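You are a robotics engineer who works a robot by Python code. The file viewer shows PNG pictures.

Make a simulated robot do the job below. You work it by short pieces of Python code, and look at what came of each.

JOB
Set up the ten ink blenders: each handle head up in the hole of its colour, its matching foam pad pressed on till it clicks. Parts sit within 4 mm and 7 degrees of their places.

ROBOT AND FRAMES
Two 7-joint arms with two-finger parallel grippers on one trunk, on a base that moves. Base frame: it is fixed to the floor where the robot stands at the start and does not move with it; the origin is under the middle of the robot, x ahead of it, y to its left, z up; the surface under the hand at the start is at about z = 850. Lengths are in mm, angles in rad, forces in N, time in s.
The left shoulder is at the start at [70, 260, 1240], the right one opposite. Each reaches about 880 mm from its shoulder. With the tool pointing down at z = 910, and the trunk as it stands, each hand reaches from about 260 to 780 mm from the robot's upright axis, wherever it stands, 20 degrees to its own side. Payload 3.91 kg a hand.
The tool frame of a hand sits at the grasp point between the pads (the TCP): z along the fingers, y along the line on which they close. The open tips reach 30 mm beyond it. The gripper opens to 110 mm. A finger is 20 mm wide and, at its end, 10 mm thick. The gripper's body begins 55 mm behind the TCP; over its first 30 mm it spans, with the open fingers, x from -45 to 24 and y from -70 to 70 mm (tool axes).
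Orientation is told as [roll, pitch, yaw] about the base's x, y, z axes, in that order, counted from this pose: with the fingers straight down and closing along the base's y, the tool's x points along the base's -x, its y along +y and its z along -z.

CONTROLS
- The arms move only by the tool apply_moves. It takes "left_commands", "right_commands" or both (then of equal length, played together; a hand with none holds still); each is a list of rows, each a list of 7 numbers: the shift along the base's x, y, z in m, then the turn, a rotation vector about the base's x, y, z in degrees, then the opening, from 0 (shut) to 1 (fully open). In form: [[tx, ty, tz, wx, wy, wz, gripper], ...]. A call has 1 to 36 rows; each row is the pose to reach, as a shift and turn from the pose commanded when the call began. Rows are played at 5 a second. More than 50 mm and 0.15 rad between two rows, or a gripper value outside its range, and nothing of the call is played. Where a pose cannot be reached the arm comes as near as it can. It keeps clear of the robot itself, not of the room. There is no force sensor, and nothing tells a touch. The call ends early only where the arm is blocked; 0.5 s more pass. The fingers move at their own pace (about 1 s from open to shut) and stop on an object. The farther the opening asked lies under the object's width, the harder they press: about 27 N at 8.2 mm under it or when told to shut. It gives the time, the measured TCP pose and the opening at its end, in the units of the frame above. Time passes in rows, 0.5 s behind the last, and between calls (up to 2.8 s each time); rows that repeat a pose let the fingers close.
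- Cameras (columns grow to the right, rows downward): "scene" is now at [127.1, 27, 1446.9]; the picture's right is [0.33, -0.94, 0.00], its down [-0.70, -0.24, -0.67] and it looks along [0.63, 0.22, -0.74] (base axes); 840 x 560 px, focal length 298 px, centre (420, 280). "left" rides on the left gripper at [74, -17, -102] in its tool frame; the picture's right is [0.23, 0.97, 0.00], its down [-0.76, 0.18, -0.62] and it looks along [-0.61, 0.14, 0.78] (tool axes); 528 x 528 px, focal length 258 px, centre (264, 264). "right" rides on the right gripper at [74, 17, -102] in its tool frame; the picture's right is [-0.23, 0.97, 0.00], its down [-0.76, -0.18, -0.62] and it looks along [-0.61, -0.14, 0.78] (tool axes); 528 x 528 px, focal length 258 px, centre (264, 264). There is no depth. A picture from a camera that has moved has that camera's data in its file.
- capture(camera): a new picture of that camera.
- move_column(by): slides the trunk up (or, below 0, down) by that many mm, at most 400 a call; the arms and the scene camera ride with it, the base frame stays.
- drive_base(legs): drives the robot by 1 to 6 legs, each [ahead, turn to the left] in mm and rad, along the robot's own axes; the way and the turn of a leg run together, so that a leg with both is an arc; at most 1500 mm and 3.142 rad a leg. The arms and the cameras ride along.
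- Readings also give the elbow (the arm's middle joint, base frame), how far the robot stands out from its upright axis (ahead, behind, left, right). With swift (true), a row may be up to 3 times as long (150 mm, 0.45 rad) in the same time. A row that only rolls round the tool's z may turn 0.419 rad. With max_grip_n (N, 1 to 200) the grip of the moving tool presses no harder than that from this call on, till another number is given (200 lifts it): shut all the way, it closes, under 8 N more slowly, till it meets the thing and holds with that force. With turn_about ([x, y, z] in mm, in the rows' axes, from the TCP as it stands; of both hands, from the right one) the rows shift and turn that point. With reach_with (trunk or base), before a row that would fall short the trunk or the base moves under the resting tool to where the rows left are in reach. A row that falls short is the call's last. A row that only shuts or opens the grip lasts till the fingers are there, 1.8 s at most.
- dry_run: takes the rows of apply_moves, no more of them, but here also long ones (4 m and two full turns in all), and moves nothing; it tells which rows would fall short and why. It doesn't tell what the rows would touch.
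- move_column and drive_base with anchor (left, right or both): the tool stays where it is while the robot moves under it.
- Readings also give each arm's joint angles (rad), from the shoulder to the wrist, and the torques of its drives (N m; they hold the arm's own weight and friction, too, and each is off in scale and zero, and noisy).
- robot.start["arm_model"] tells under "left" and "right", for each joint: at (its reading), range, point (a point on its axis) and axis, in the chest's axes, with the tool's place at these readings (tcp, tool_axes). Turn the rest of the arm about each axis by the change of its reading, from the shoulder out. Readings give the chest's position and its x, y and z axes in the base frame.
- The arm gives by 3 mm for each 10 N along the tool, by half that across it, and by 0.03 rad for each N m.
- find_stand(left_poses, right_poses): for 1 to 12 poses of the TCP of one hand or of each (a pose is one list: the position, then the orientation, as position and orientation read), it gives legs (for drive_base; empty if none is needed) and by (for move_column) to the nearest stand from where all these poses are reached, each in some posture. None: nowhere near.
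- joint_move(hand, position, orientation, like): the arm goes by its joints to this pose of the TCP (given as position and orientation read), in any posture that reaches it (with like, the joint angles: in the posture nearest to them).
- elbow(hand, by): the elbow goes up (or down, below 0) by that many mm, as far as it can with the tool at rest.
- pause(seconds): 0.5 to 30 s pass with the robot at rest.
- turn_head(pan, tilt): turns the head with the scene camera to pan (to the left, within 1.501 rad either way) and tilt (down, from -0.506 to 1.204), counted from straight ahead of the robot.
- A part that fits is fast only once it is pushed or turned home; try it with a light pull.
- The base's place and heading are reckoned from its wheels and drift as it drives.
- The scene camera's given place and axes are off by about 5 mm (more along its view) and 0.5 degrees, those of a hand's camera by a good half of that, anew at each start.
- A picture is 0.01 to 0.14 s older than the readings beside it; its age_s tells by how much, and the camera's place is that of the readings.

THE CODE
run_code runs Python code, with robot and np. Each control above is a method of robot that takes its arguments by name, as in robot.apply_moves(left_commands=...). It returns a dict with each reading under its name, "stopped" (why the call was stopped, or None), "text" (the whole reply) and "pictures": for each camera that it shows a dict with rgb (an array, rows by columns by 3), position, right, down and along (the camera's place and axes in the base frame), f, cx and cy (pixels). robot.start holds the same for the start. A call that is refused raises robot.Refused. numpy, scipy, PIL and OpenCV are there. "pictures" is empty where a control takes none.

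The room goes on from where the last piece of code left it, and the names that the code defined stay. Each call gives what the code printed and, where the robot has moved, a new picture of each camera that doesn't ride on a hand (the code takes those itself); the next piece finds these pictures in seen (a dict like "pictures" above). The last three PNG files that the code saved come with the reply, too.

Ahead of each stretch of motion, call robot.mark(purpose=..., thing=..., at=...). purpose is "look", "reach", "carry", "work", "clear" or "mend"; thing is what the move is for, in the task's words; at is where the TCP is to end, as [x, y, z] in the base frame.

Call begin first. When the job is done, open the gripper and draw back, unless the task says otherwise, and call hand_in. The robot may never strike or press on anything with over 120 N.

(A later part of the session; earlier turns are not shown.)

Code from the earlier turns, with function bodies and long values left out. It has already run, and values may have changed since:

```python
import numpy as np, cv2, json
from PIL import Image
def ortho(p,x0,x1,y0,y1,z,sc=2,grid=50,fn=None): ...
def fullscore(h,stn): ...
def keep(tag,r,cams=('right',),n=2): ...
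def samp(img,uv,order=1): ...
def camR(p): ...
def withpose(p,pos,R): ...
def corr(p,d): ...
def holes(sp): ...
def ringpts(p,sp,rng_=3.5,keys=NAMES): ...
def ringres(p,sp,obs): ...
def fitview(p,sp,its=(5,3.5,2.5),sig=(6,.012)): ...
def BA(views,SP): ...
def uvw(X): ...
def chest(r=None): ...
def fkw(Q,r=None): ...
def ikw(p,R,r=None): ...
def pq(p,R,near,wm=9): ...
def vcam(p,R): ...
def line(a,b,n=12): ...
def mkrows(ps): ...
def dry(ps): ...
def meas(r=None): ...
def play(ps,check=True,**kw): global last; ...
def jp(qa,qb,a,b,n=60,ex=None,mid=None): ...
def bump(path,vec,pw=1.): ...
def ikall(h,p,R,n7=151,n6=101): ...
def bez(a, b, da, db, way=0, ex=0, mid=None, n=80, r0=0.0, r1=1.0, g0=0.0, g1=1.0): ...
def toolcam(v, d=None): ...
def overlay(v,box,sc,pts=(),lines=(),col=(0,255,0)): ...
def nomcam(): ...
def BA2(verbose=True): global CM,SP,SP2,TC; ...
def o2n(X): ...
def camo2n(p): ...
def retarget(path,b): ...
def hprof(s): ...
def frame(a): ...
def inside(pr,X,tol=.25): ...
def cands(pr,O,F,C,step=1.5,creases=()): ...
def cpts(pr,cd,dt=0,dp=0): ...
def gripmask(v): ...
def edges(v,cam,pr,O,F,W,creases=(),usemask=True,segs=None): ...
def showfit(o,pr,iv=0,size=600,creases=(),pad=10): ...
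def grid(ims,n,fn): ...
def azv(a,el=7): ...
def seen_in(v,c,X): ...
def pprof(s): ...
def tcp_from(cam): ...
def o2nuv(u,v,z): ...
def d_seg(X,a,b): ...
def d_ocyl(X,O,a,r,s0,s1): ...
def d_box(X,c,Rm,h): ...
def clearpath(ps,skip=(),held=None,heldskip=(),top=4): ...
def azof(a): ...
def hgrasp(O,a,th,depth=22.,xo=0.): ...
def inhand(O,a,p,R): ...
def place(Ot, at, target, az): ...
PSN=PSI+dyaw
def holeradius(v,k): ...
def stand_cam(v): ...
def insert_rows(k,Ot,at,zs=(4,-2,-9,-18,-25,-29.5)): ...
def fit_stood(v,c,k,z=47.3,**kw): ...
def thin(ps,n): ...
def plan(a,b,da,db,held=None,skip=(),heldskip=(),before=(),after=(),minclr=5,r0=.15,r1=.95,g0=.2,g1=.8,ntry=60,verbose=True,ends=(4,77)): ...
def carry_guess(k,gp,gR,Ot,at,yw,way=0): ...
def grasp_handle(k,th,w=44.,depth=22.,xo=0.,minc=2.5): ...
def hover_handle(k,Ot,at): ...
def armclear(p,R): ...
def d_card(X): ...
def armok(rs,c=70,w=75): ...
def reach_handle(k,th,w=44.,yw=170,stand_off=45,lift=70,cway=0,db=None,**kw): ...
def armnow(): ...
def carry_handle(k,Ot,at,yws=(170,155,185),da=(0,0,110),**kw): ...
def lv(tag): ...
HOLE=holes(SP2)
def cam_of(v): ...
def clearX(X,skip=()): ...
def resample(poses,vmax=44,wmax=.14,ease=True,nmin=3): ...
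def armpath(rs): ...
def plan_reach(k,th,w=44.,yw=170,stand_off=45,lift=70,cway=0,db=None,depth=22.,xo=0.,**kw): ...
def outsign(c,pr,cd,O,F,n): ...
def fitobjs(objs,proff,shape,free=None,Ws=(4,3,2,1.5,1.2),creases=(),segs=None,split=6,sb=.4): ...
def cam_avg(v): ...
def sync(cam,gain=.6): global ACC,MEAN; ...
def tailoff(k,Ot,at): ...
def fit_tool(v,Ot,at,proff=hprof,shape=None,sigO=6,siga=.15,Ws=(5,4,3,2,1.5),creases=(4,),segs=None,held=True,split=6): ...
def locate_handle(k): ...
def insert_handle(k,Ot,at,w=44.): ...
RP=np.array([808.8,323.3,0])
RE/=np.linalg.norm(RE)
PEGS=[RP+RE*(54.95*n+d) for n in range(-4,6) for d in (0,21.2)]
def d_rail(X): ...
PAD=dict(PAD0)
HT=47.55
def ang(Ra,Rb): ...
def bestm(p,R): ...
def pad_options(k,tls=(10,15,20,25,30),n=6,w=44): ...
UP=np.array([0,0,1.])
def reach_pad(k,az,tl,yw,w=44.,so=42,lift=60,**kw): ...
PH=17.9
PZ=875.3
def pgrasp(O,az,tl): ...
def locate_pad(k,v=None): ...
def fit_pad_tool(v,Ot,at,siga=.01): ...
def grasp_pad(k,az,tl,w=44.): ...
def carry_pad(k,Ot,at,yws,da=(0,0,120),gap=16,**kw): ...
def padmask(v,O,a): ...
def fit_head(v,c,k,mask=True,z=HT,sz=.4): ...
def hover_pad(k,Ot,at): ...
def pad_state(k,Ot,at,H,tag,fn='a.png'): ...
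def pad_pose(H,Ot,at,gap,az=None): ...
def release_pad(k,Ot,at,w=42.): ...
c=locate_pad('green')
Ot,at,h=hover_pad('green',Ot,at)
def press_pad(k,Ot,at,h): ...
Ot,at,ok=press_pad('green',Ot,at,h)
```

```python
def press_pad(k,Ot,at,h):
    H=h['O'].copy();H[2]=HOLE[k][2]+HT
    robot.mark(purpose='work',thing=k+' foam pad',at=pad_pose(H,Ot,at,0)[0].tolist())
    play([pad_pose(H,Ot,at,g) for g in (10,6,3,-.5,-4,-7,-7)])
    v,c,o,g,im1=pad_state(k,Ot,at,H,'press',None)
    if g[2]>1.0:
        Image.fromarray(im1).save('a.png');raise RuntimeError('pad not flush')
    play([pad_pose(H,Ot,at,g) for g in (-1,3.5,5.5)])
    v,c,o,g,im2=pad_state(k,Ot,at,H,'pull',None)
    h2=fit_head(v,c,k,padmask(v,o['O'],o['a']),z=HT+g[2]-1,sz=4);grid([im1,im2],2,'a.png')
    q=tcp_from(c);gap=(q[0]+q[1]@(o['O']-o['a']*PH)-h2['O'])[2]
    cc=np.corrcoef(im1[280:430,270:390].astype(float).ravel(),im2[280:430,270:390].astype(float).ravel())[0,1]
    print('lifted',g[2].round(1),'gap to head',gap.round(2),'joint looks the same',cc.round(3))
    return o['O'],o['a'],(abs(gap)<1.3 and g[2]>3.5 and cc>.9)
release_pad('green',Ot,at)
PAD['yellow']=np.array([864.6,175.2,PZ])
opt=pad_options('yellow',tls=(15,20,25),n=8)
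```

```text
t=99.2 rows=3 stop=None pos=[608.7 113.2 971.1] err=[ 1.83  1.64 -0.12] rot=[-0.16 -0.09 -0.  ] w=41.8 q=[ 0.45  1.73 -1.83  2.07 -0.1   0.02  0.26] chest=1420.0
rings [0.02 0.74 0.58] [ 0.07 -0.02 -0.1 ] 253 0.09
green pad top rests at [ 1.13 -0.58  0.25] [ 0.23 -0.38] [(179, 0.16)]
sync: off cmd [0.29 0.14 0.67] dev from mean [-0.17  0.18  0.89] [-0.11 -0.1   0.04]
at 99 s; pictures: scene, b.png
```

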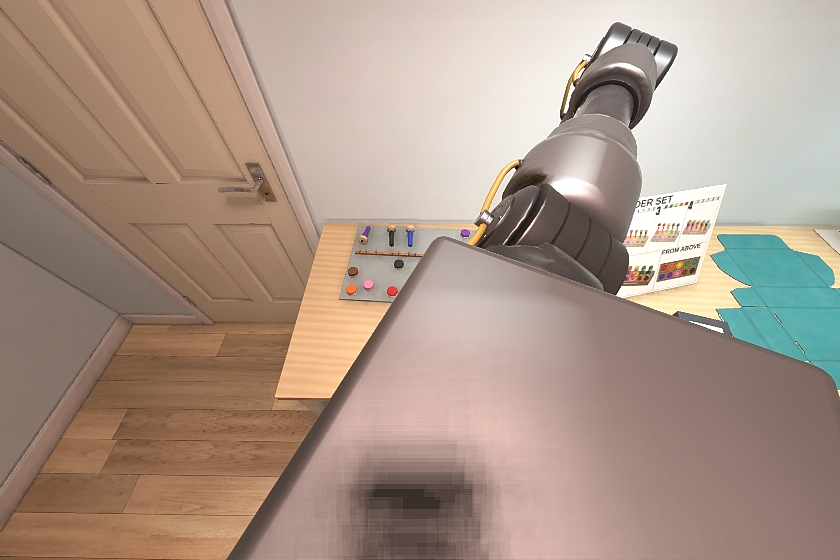

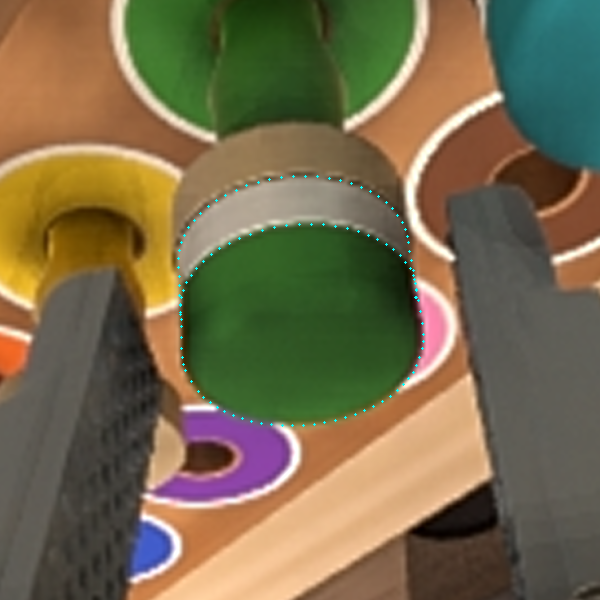

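```python
print(PAD['yellow'],(PAD['yellow']-RP)@np.array([-RE[1],RE[0],0]))
for tl in (10,15,22):
  for az in (-15,0,12,25,40,165,180,192,205):
    gp,gR=pgrasp(PAD['yellow'],az,tl);m=bestm(gp,gR)[0]
    print(tl,az,round(m,2),clearpath([(gp,gR,42),(gp-12*gR[:,2],gR,42),(gp-25*gR[:,2],gR,42),(gp-42*gR[:,2],gR,42)],('mat','Pyellow'),top=2))
  gp,gR=pgrasp(PAD['yellow'],0,tl);Ot_,at_=inhand(PAD['yellow'],UP,gp,gR)
  for yw in (130,140,160,180,200):
    hp,hR=place(Ot_,at_,HOLE['yellow']+[0,0,HT+PH],PSN+yw);print('     place',yw,round(bestm(hp,hR)[0],2),round(bestm(hp+[0,0,30],hR)[0],2),clearpath([(hp,hR,42)],('Hyellow',),top=1))
```

```text
[864.6 175.2 875.3] 22.71708907427755
10 -15 0.39 [('f-rail', -3.8, 0), ('f-Hbrown', 44.3, 1)]
10 0 0.53 [('f-rail', 0.6, 0), ('f-Hbrown', 42.1, 0)]
10 12 0.64 [('f-rail', 6.7, 0), ('f-Hbrown', 37.5, 0)]
10 25 0.72 [('f-rail', 0.7, 0), ('f-Hbrown', 31.3, 0)]
10 40 0.88 [('f-rail', -3.9, 0), ('f-Hbrown', 24.2, 0)]
10 165 0.89 [('f-rail', -2.4, 0), ('b-wall', 31.9, 3)]
10 180 0.83 [('f-rail', 1.3, 0), ('b-wall', 15.9, 3)]
10 192 0.76 [('f-rail', 7.5, 0), ('b-wall', 9.4, 3)]
10 205 0.74 [('f-rail', 1.2, 0), ('b-wall', 9.1, 3)]
     place 130 0.12 0 [('f-Pgreen', 17.3, 0)]
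     place 140 0.28 0 [('f-Pgreen', 12.1, 0)]
     place 160 0.29 0 [('f-Pgreen', 7.7, 0)]
     place 180 0.31 0 [('f-Pgreen', 10.3, 0)]
     place 200 0.3 0.16 [('f-Pgreen', 9.2, 0)]
15 -15 0.4 [('f-rail', -3.6, 0), ('f-Hbrown', 42.8, 1)]
15 0 0.56 [('f-rail', -0.0, 0), ('f-Hbrown', 41.0, 1)]
15 12 0.57 [('f-rail', 5.7, 0), ('f-Hbrown', 36.5, 0)]
15 25 0.64 [('f-rail', 0.1, 0), ('f-Hbrown', 30.4, 1)]
15 40 0.84 [('f-rail', -3.6, 0), ('f-Hbrown', 22.8, 0)]
15 165 0.76 [('f-rail', -1.4, 0), ('b-wall', 20.1, 3)]
15 180 0.68 [('f-rail', 1.3, 0), ('b-wall', 2.8, 3)]
15 192 0.64 [('b-wall', -4.2, 3), ('f-rail', 7.5, 0)]
15 205 0.62 [('b-wall', -4.3, 3), ('f-rail', 1.2, 0)]
     place 130 0.31 0.12 [('f-Pgreen', 15.8, 0)]
     place 140 0.32 0.25 [('f-Pgreen', 10.7, 0)]
     place 160 0.34 0.27 [('f-Pgreen', 7.2, 0)]
     place 180 0.32 0.28 [('f-Pgreen', 10.7, 0)]
     place 200 0.36 0.28 [('f-Pgreen', 9.2, 0)]
22 -15 0.4 [('f-rail', -3.6, 0), ('f-Hbrown', 40.2, 2)]
22 0 0.58 [('f-rail', 0.1, 0), ('f-Hbrown', 38.8, 2)]
22 12 0.5 [('f-rail', 4.2, 0), ('f-Hbrown', 34.3, 1)]
22 25 0.6 [('f-rail', -0.9, 1), ('f-Hbrown', 28.6, 0)]
22 40 0.8 [('f-rail', -3.6, 0), ('f-Hbrown', 20.6, 0)]
22 165 0.55 [('f-rail', -0.1, 0), ('b-wall', 5.2, 3)]
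22 180 0.43 [('b-wall', -13.9, 3), ('f-rail', 1.6, 0)]
22 192 0.36 [('b-wall', -21.5, 3), ('f-rail', 7.8, 0)]
22 205 0.29 [('b-wall', -21.4, 3), ('f-rail', 1.7, 0)]
     place 130 0.37 0.3 [('f-Pgreen', 13.6, 0)]
     place 140 0.39 0.32 [('f-Pgreen', 8.6, 0)]
     place 160 0.43 0.36 [('f-Pgreen', 6.2, 0)]
     place 180 0.37 0.38 [('f-Pgreen', 11.0, 0)]
     place 200 0.45 0.36 [('f-Pgreen', 9.3, 0)]
at 99 s; pictures: none, as the robot has not moved
```

```python
reach_pad('yellow',12.4,17,140,w=41.)
c=locate_pad('yellow');sync(c)
a_=ortho(c,810,900,110,240,874.3,6,grid=10)
for g in PEGS: cv2.circle(a_,(int((240-g[1])*6),int((900-g[0])*6)),4,(0,255,0),-1)
Image.fromarray(a_).save('b.png')
```

```text
plan: try 4 rows 22 way 0 ex 0 mid None [('f-Pgreen', 9.1, 0), ('f-Pteal', 13.0, 0), ('f-Hgreen', 24.4, 0), ('f-Hteal', 25.8, 0)]
arm: card, wall, lowest [ 194  217 1060]
t=104.2 rows=22 stop=None pos=[845.9 171.2 931.8] err=[ 0.79  0.29 -0.78] rot=[ 0.26  0.1  -0.11] w=41.8 q=[ 0.74  1.58 -1.83  1.59 -0.36 -0.28  2.73] chest=1420.2
yellow [865.93 176.5  875.63] moved [1.33 1.3  0.33] [(163, 0.16)] [0.18 0.01]
sync: off cmd [ 0.74  0.04 -0.3 ] dev from mean [0.56 0.13 0.21] [ 0.26  0.09 -0.07]
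at 104 s; pictures: scene, a.png, b.png
```

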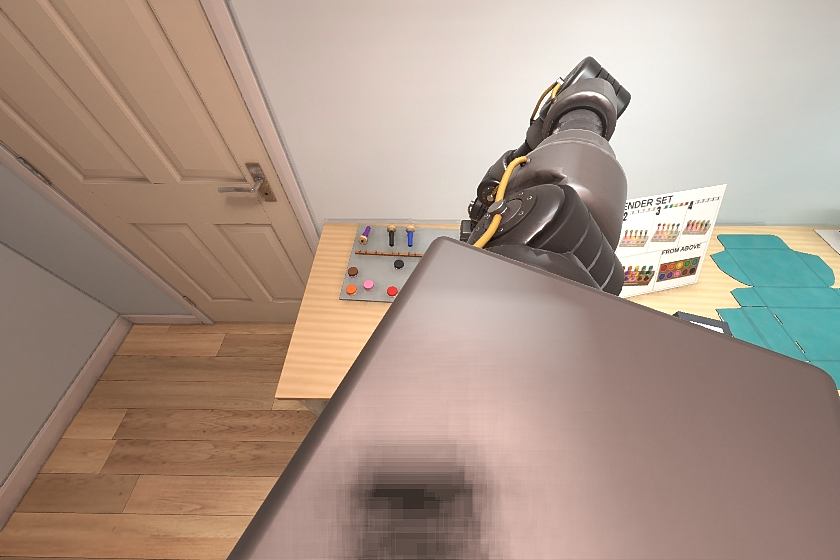

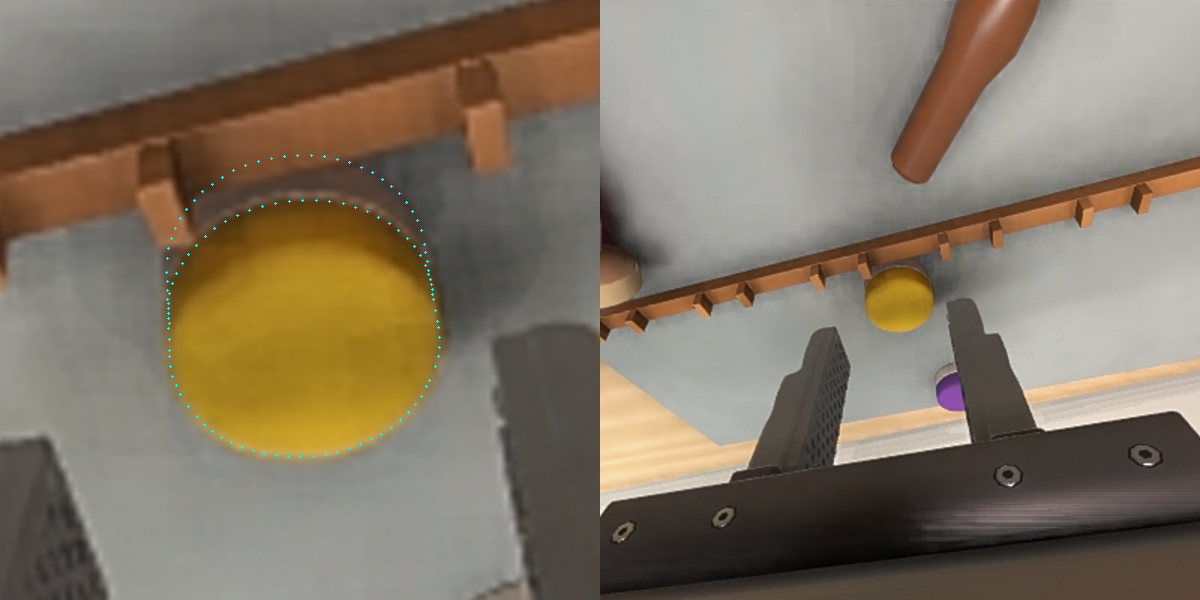

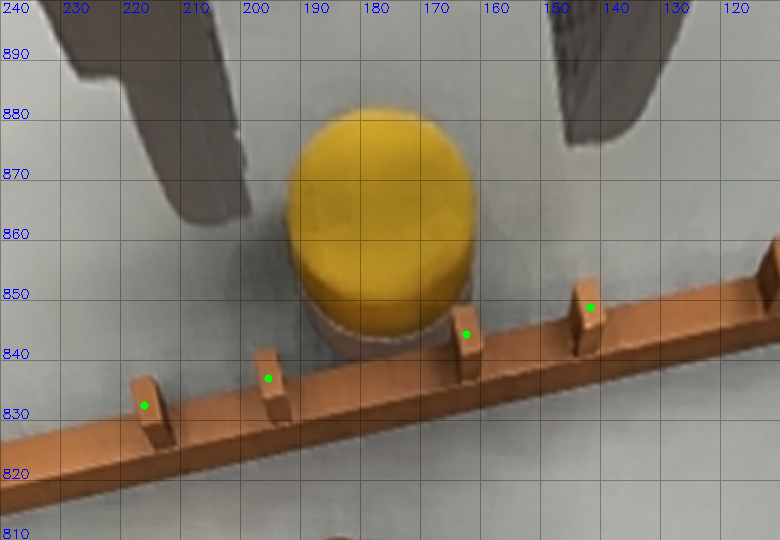

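```python
Ot,at=grasp_pad('yellow',12.4,17,41.)
carry_pad('yellow',Ot,at,(140,150,180),da=(15,0,140))
Ot,at,h=hover_pad('yellow',Ot,at)
```

```text
approach [('f-mat', 4.1, 10), ('f-Pyellow', 4.5, 8), ('f-rail', 6.5, 6), ('f-Hbrown', 36.8, 5)]
t=106.2 rows=5 stop=None pos=[858.3 175.9 892.6] err=[-0.13  1.05 -0.14] rot=[-0.24  0.05 -0.09] w=30.9 q=[ 0.69  1.47 -1.85  1.44 -0.29 -0.23  2.75] chest=1420.2
planned [-2.34 -0.   18.61] by readings [-2.76 -1.07 18.7 ]
pad in tool [-1.94 -0.26 17.72] angle 16.69 -0.006 [(85, 0.17)] [ 0.05 -0.07]
plan: try 4 rows 22 way 0 ex 0 mid None [('held-rail', 11.8, 0), ('f-rail', 17.7, 0), ('f-Pgreen', 20.9, 24), ('held-Hyellow', 23.8, 24)]
yaw 140 end clearance [('f-Pgreen', 9.5, 3), ('f-Horange', 15.1, 3), ('f-Hgreen', 15.5, 3), ('f-stand', 50.1, 3)]
arm: card, wall, lowest [ 187  206 1060]
t=111.0 rows=22 stop=None pos=[587.7 169.1 987.1] err=[ 1.01 -0.04 -0.5 ] rot=[-0.02  0.17  0.11] w=30.9 q=[ 0.66  1.7  -1.75  2.21 -0.41 -0.2   0.41] chest=1419.2
pad in tool [-1.48 -0.19 16.99] angle 16.54 -0.008 [(100, 0.11)] [ 0.03 -0.  ]
rings [ 1.46 -0.28  0.95] [ 0.11  0.06 -0.16] 246 0.1
sync: off cmd [-0.09  0.12 -0.14] dev from mean [ 0.22  0.17 -0.01] [0.04 0.16 0.1 ]
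yellow head [ 0.54  0.54 47.58] [-0.56  0.42] [(157, 0.17)] [ 0.03 -0.02]
mat pad bottom - head [-0.74 -0.41 15.85] tilt [ 0.16 -0.04]
hover pad bottom - head [-0.22 -0.75 16.42] tilt [0.35 0.02]
at 111 s; pictures: scene, b.png, a.png
```

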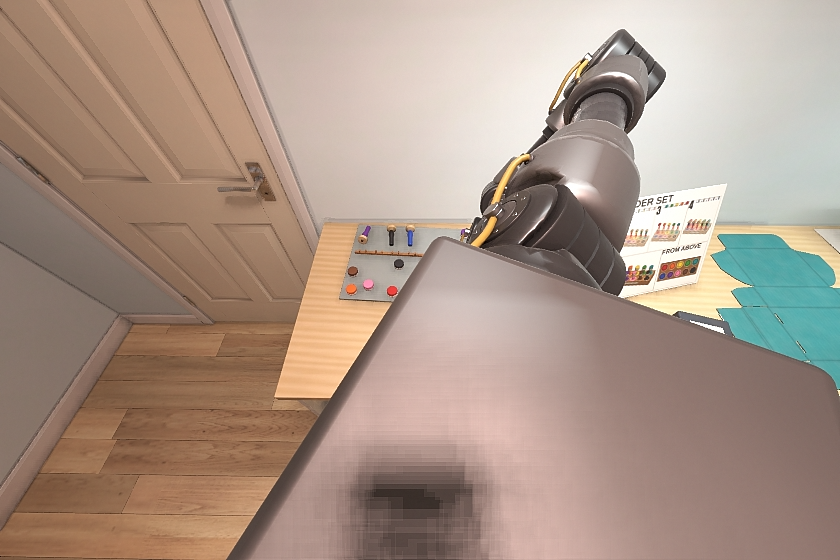

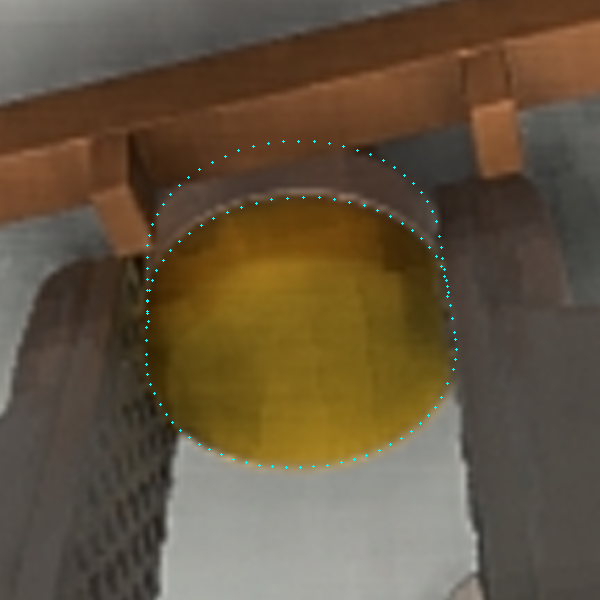

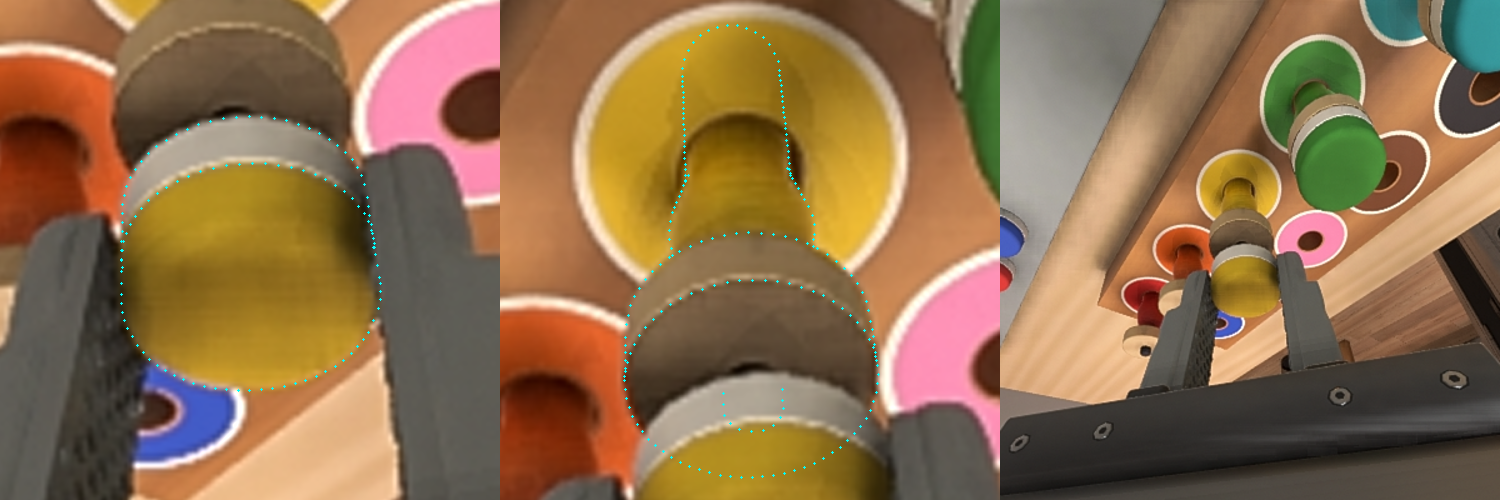

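```python
Ot,at,ok=press_pad('yellow',Ot,at,h);print(ok)
if ok:
    release_pad('yellow',Ot,at)
    opt=pad_options('orange',tls=(15,20,25),n=6)
```

```text
t=112.5 rows=7 stop=None pos=[586.1 171.  971.9] err=[-0.84  1.13  7.58] rot=[ 0.43 -0.3  -0.32] w=30.9 q=[ 0.64  1.66 -1.78  2.17 -0.35 -0.22  0.39] chest=1419.0
pad in tool [-1.89 -0.29 17.34] angle 16.82 -0.008 [(99, 0.13)] [-0.05 -0.14]
rings [-0.06  0.99 -0.9 ] [ 0.02  0.01 -0.02] 248 0.12
tcp-cmd [-1.97  0.71  6.74] pad bottom over the seated head [-1.85  1.16 -0.19] tilt [-0.48 -0.44] torques [1.39, 9.97, -0.5, -0.64, -0.31, -0.37, -0.03]
t=113.5 rows=3 stop=None pos=[587.2 170.3 977.2] err=[0.26 0.43 0.38] rot=[ 0.22 -0.09 -0.41] w=30.9 q=[ 0.64  1.67 -1.76  2.19 -0.38 -0.21  0.41] chest=1418.4
pad in tool [-1.87 -0.29 17.31] angle 16.75 -0.002 [(99, 0.14)] [-0.04 -0.14]
rings [ 1.2   0.59 -0.75] [ 0.01  0.03 -0.04] 250 0.11
tcp-cmd [-1.4   0.38  1.77] pad bottom over the seated head [-1.29  0.74  7.35] tilt [-0.43 -0.47] torques [3.92, 12.33, 1.82, 2.54, 0.25, -0.05, -0.01]
yellow head [-0.51  0.72 55.22] [-0.8   0.85] [(85, 0.12)] [-0.09 -0.07]
lifted 7.3 gap to head -0.32 joint looks the same 0.998
True
t=114.4 rows=3 stop=None pos=[586.2 169.1 969.9] err=[-0.32 -0.07 -0.32] rot=[ 0.1  -0.01 -0.47] w=41.9 q=[ 0.63  1.66 -1.77  2.17 -0.35 -0.21  0.41] chest=1418.7
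rings [ 0.31 -0.01 -0.18] [ 0.05  0.02 -0.14] 266 0.09
yellow pad top rests at [ 0.44 -0.99  0.72] [ 0.09 -0.14] [(172, 0.16)]
sync: off cmd [-0.53 -0.31  0.31] dev from mean [-0.35 -0.18  0.27] [ 0.19 -0.04 -0.34]
(38, 25, 165, 150, 0.67, 0.37, ('f-Ppink', 11.9), ('f-Pyellow', 6.3), 1)
(40, 20, 165, 150, 0.66, 0.32, ('f-Ppink', 11.5), ('f-Pyellow', 6.8), 1)
(45, 25, 150, 140, 0.77, 0.34, ('f-Pbrown', 17.7), ('f-Pyellow', 9.3), 6)
(47, 20, 165, 160, 0.66, 0.34, ('f-Ppink', 11.5), ('f-Pyellow', 6.5), 11)
(49, 15, 165, 150, 0.63, 0.27, ('f-Ppink', 12.8), ('f-Pyellow', 7.8), 1)
(51, 25, 165, 160, 0.67, 0.39, ('f-Ppink', 11.9), ('f-Pyellow', 5.8), 11)
at 114 s; pictures: scene, a.png, b.png
```

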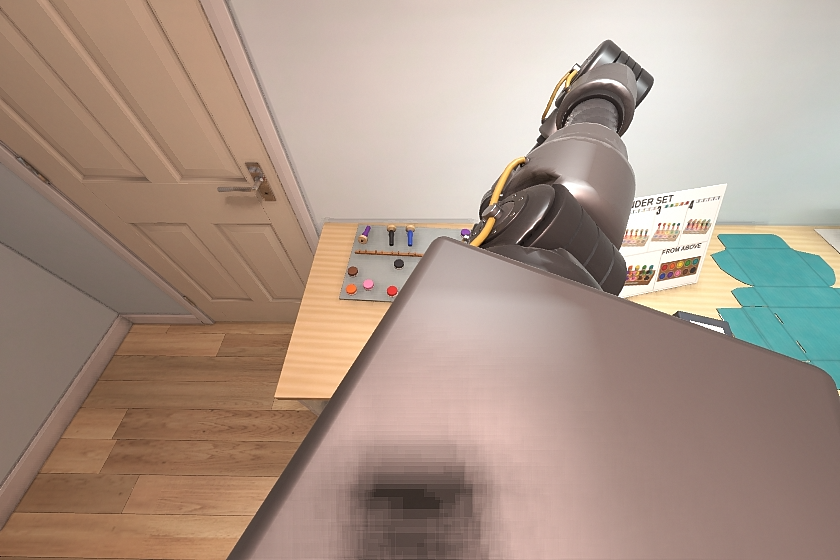

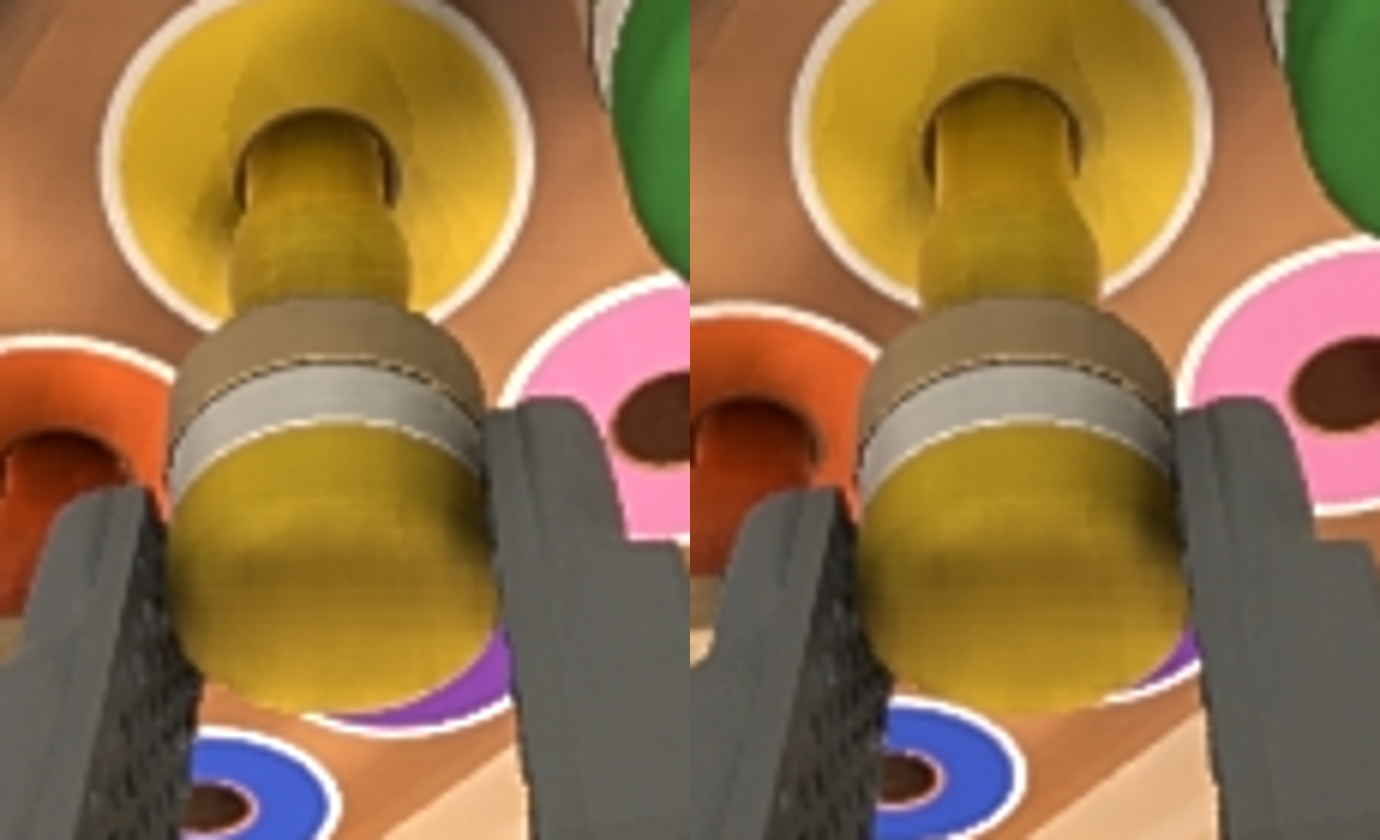

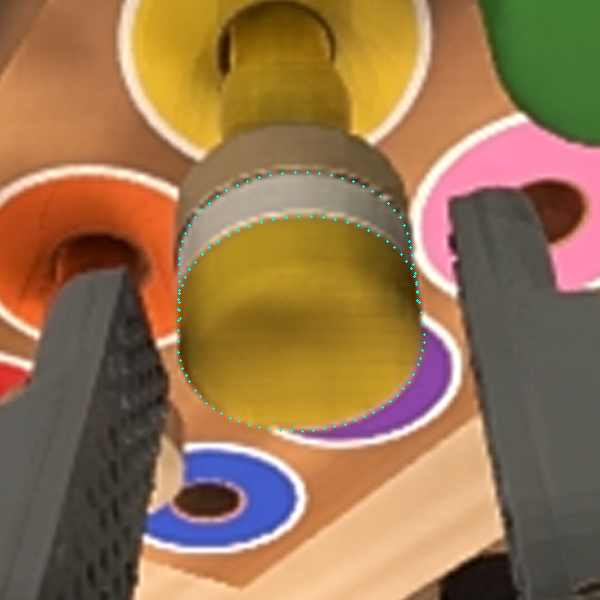

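```python
def fetch_pad(k,az,tl,yws,w=44.,da=(0,0,130),**kw):
    reach_pad(k,az,tl,yws[0],w=w,**kw);O0=PAD[k].copy();c=locate_pad(k);sync(c)
    if np.linalg.norm(PAD[k]-O0)>4.5: raise RuntimeError('pad fit moved')
    Ot,at=grasp_pad(k,az,tl,w);carry_pad(k,Ot,at,yws,da=da);return hover_pad(k,Ot,at)
Ot,at,h=fetch_pad('orange',156,22,(140,150,180),lift=90,da=(10,10,150))
```

```text
plan: try 4 rows 12 way 0 ex 0 mid None [('f-Pyellow', 9.6, 0), ('f-Pgreen', 18.4, 0), ('f-Hyellow', 26.6, 0), ('f-Hgreen', 30.7, 0)]
arm: card, wall, lowest [ 267  194 1107]
t=117.5 rows=12 stop=None pos=[634.8 489.7 929.8] err=[ 0.64 -0.19 -1.5 ] rot=[-0.24 -0.14  0.25] w=43.7 q=[ 0.95  0.99 -1.39  1.23 -0.99  0.16  0.39] chest=1416.3
orange [610.54 501.04 875.58] moved [0.   0.63 0.28] [(157, 0.11)] [0.17 0.1 ]
sync: off cmd [ 0.85 -0.25 -0.93] dev from mean [ 0.56 -0.31 -0.68] [-0.27 -0.09  0.24]
approach [('f-mat', 4.1, 10), ('f-Porange', 6.1, 8), ('f-Ppink', 15.0, 5), ('f-Pbrown', 19.8, 10)]
t=119.4 rows=5 stop=None pos=[620.  498.1 893.4] err=[0.21 1.18 0.76] rot=[ 0.02  0.05 -0.27] w=31.0 q=[ 0.9   0.91 -1.39  1.13 -0.92  0.16  0.37] chest=1416.3
planned [-3.   -0.   19.61] by readings [-2.52  1.65 20.63]
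pad in tool [-3.58 -0.14 18.96] angle 21.75 -0.002 [(88, 0.13)] [ 0.05 -0.19]
plan: try 1 rows 10 way 0 ex 0 mid None [('held-Horange', 19.7, 24), ('f-Pyellow', 21.1, 24), ('held-Ppink', 22.4, 0), ('f-Ppink', 22.5, 0)]
yaw 140 end clearance [('f-Pyellow', 7.7, 3), ('f-Hyellow', 15.6, 3), ('f-Hred', 17.1, 3), ('f-stand', 50.1, 3)]
arm: card, wall, lowest [ 245  202 1064]
t=121.8 rows=10 stop=None pos=[573.  224.5 988.6] err=[-1.1   1.05  1.13] rot=[ 0.06  0.18 -0.23] w=31.0 q=[ 0.53  1.61 -1.5   2.17 -0.47 -0.12  0.53] chest=1419.6
pad in tool [-3.48 -0.14 18.82] angle 21.62 -0.005 [(99, 0.09)] [ 0.02 -0.07]
rings [ 1.47 -0.33  0.54] [ 0.02  0.04 -0.02] 203 0.12
sync: off cmd [-1.59  0.45  0.64] dev from mean [-1.1   0.23  0.2 ] [ 0.19  0.16 -0.13]
orange head [-0.21  0.58 47.62] [-0.68  0.37] [(170, 0.13)] [ 0.06 -0.22]
mat pad bottom - head [-1.47  0.01 16.61] tilt [ 0.16 -0.19]
hover pad bottom - head [-1.39 -0.08 16.7 ] tilt [ 0.34 -0.11]
at 122 s; pictures: scene, b.png, a.png
```

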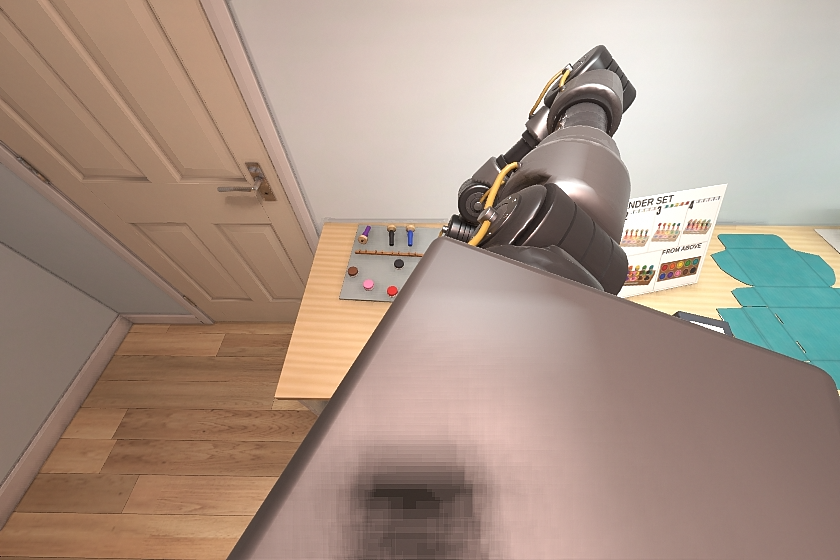

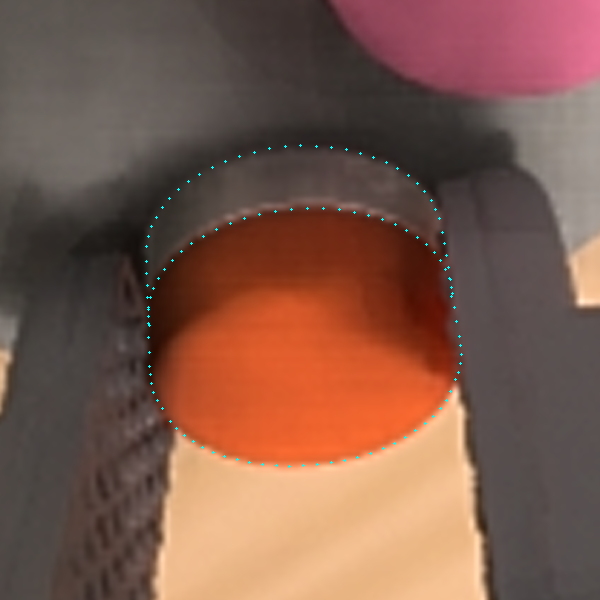

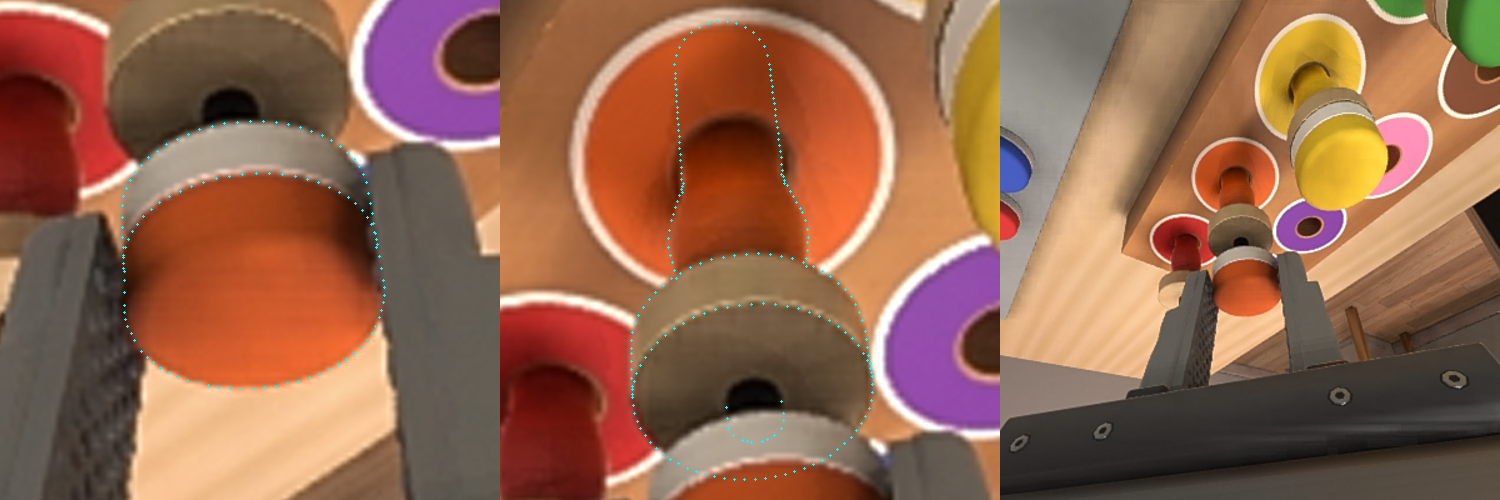

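```python
Ot,at,ok=press_pad('orange',Ot,at,h);print(ok)
if ok:
    release_pad('orange',Ot,at)
    opt=pad_options('red',tls=(20,25),n=6)
```

```text
t=123.4 rows=7 stop=None pos=[573.6 224.8 969.9] err=[-0.2   0.76  5.47] rot=[ 0.43  0.28 -0.28] w=31.0 q=[ 0.51  1.58 -1.51  2.12 -0.43 -0.11  0.5 ] chest=1419.7
pad in tool [-3.83 -0.23 19.1 ] angle 21.59 -0.009 [(101, 0.18)] [-0.05 -0.18]
rings [ 1.32  1.26 -0.38] [-0.09 -0.02 -0.04] 187 0.15
tcp-cmd [-0.95  0.27  6.59] pad bottom over the seated head [-1.48  0.71 -0.4 ] tilt [ 0.51 -0.22] torques [3.16, 10.67, 0.41, -0.57, -0.17, -0.67, -0.04]
t=124.3 rows=3 stop=None pos=[575.  225.6 977.3] err=[1.2  1.56 0.37] rot=[ 0.19  0.26 -0.19] w=31.0 q=[ 0.52  1.59 -1.5   2.14 -0.45 -0.12  0.51] chest=1419.4
pad in tool [-3.79 -0.22 19.04] angle 21.76 -0.01 [(101, 0.21)] [-0.04 -0.2 ]
rings [0.24 0.26 0.9 ] [ 0.03  0.05 -0.08] 190 0.09
tcp-cmd [-0.66  0.33  0.46] pad bottom over the seated head [-1.02  0.5   5.96] tilt [0.25 0.25] torques [6.62, 14.27, 2.41, 1.89, 0.41, 0.16, 0.14]
orange head [-0.37  0.51 54.59] [-0.81  0.8 ] [(95, 0.13)] [-0.01 -0.2 ]
lifted 6.0 gap to head -1.09 joint looks the same 0.996
True
t=125.3 rows=3 stop=None pos=[575.7 224.6 971.6] err=[1.4  1.27 1.14] rot=[-0.03 -0.04 -0.16] w=42.1 q=[ 0.51  1.58 -1.51  2.12 -0.45 -0.13  0.48] chest=1419.4
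rings [0.15 0.51 0.15] [-0.   -0.   -0.14] 203 0.13
orange pad top rests at [ 1.43 -0.71  0.46] [ 0.51 -0.28] [(180, 0.18)]
sync: off cmd [-0.31 -0.22  0.71] dev from mean [-0.85 -0.07  0.73] [-0.07 -0.13 -0.07]
(73, 20, 135, 140, 0.81, 0.34, ('f-Pblue', 11.0), ('f-Porange', 9.2), 21)
(74, 25, 135, 140, 0.84, 0.38, ('f-Pblue', 11.5), ('f-Porange', 9.3), 21)
(82, 20, 135, 150, 0.81, 0.36, ('f-Pblue', 11.0), ('f-Porange', 6.8), 31)
(87, 25, 135, 150, 0.84, 0.42, ('f-Pblue', 11.5), ('f-Porange', 6.3), 31)
(95, 20, 135, 160, 0.81, 0.39, ('f-Pblue', 11.0), ('f-Porange', 6.5), 41)
(100, 25, 135, 160, 0.84, 0.44, ('f-Pblue', 11.5), ('f-Porange', 5.8), 41)
at 125 s; pictures: scene, a.png, b.png
```

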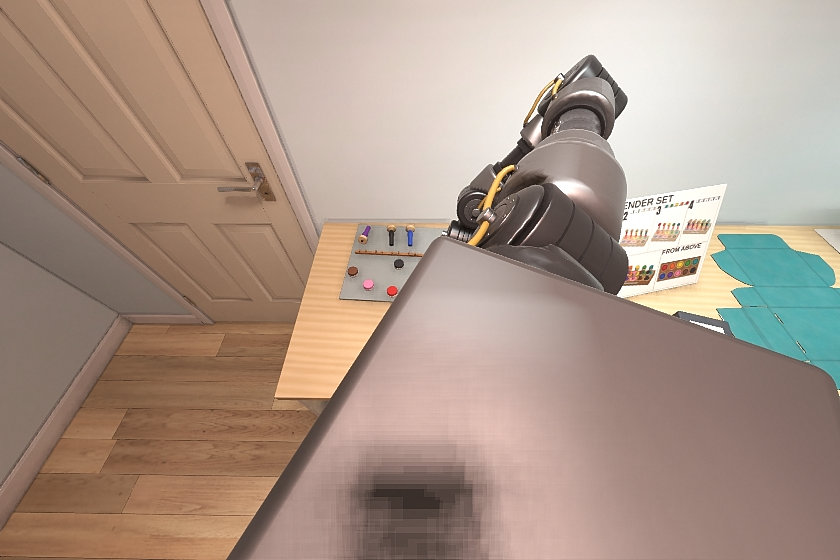

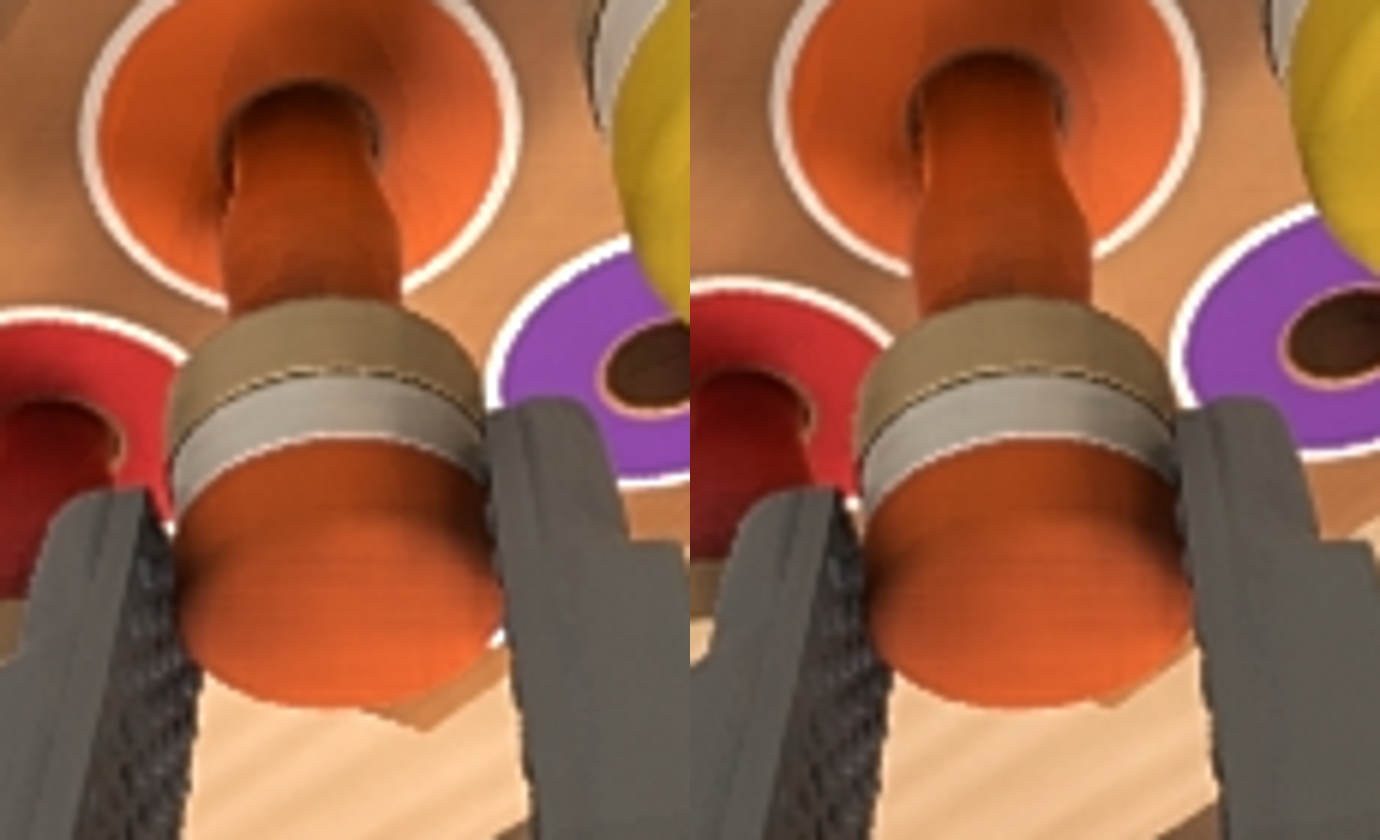

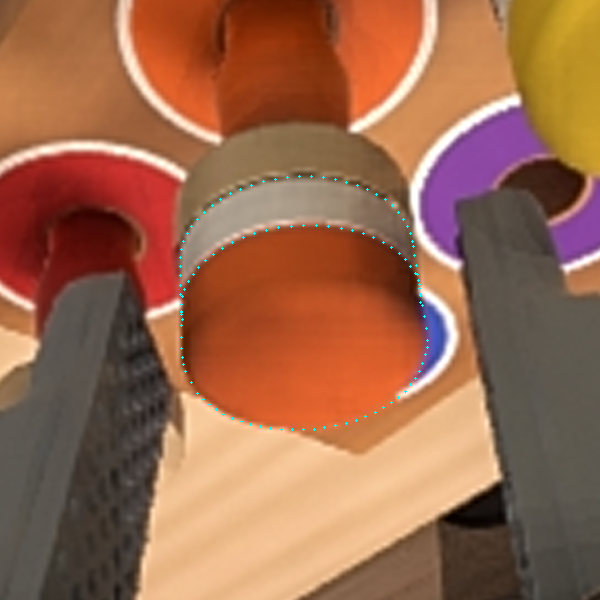

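```python
Ot,at,h=fetch_pad('red',133,22,(137,145,180),lift=90,da=(20,10,150))
```

```text
plan: try 1 rows 8 way 0 ex 0 mid None [('f-Porange', 6.2, 0), ('f-Pyellow', 13.1, 0), ('f-Horange', 20.5, 0), ('f-Hyellow', 23.4, 0)]
arm: card, wall, lowest [ 245  230 1107]
t=127.6 rows=8 stop=None pos=[659.1 362.7 930.5] err=[ 1.71  1.86 -0.8 ] rot=[ 0.01  0.08 -0.22] w=44.0 q=[ 0.66  1.35 -1.4   1.67 -0.57  0.01  0.83] chest=1419.8
red [639.32 379.53 875.39] moved [-0.44 -0.22  0.09] [(153, 0.1)] [0.07 0.01]
sync: off cmd [ 2.03  1.45 -0.64] dev from mean [ 1.33  1.24 -0.17] [-0.01  0.07 -0.19]
approach [('f-mat', 3.9, 10), ('f-Pred', 5.8, 8), ('f-Pblue', 11.0, 5), ('f-Ppink', 34.3, 10)]
t=129.7 rows=5 stop=None pos=[646.  371.2 892.6] err=[-0.22 -0.93  0.15] rot=[-0.08 -0.08  0.33] w=30.6 q=[ 0.62  1.25 -1.41  1.58 -0.53  0.    0.8 ] chest=1419.9
planned [-3.   -0.   19.61] by readings [-3.21 -0.21 19.86]
pad in tool [-3.34 -0.05 19.1 ] angle 21.57 0.003 [(78, 0.09)] [ 0.06 -0.07]
plan: try 1 rows 7 way 0 ex 0 mid None [('held-Pblue', 16.9, 0), ('f-Pblue', 18.4, 0), ('held-Hred', 20.3, 24), ('f-Porange', 21.2, 24)]
yaw 137 end clearance [('f-Porange', 9.8, 3), ('f-Horange', 17.4, 3), ('f-stand', 50.3, 3), ('f-Pyellow', 61.6, 3)]
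arm: card, wall, lowest [ 241  234 1090]
t=131.5 rows=7 stop=None pos=[557.  277.7 986. ] err=[-0.96 -1.04 -1.72] rot=[ 0.17 -0.05  0.3 ] w=30.6 q=[ 0.6   1.5  -1.4   2.16 -0.63 -0.18  0.7 ] chest=1419.9
pad in tool [-3.3  -0.08 19.03] angle 21.42 0.003 [(99, 0.08)] [ 0.02 -0.05]
rings [-0.38 -0.48  0.46] [ 0.08  0.12 -0.13] 165 0.08
sync: off cmd [-3.25 -1.36 -0.21] dev from mean [-2.16 -0.54 -0.28] [ 0.16 -0.11  0.27]
red head [ 0.66 -0.09 47.47] [-0.79  0.26] [(175, 0.13)] [-0.01 -0.17]
mat pad bottom - head [-3.87 -1.22 15.87] tilt [-0.11 -0.16]
hover pad bottom - head [-3.84 -1.19 15.92] tilt [ 0.02 -0.25]
at 132 s; pictures: scene, b.png, a.png
```

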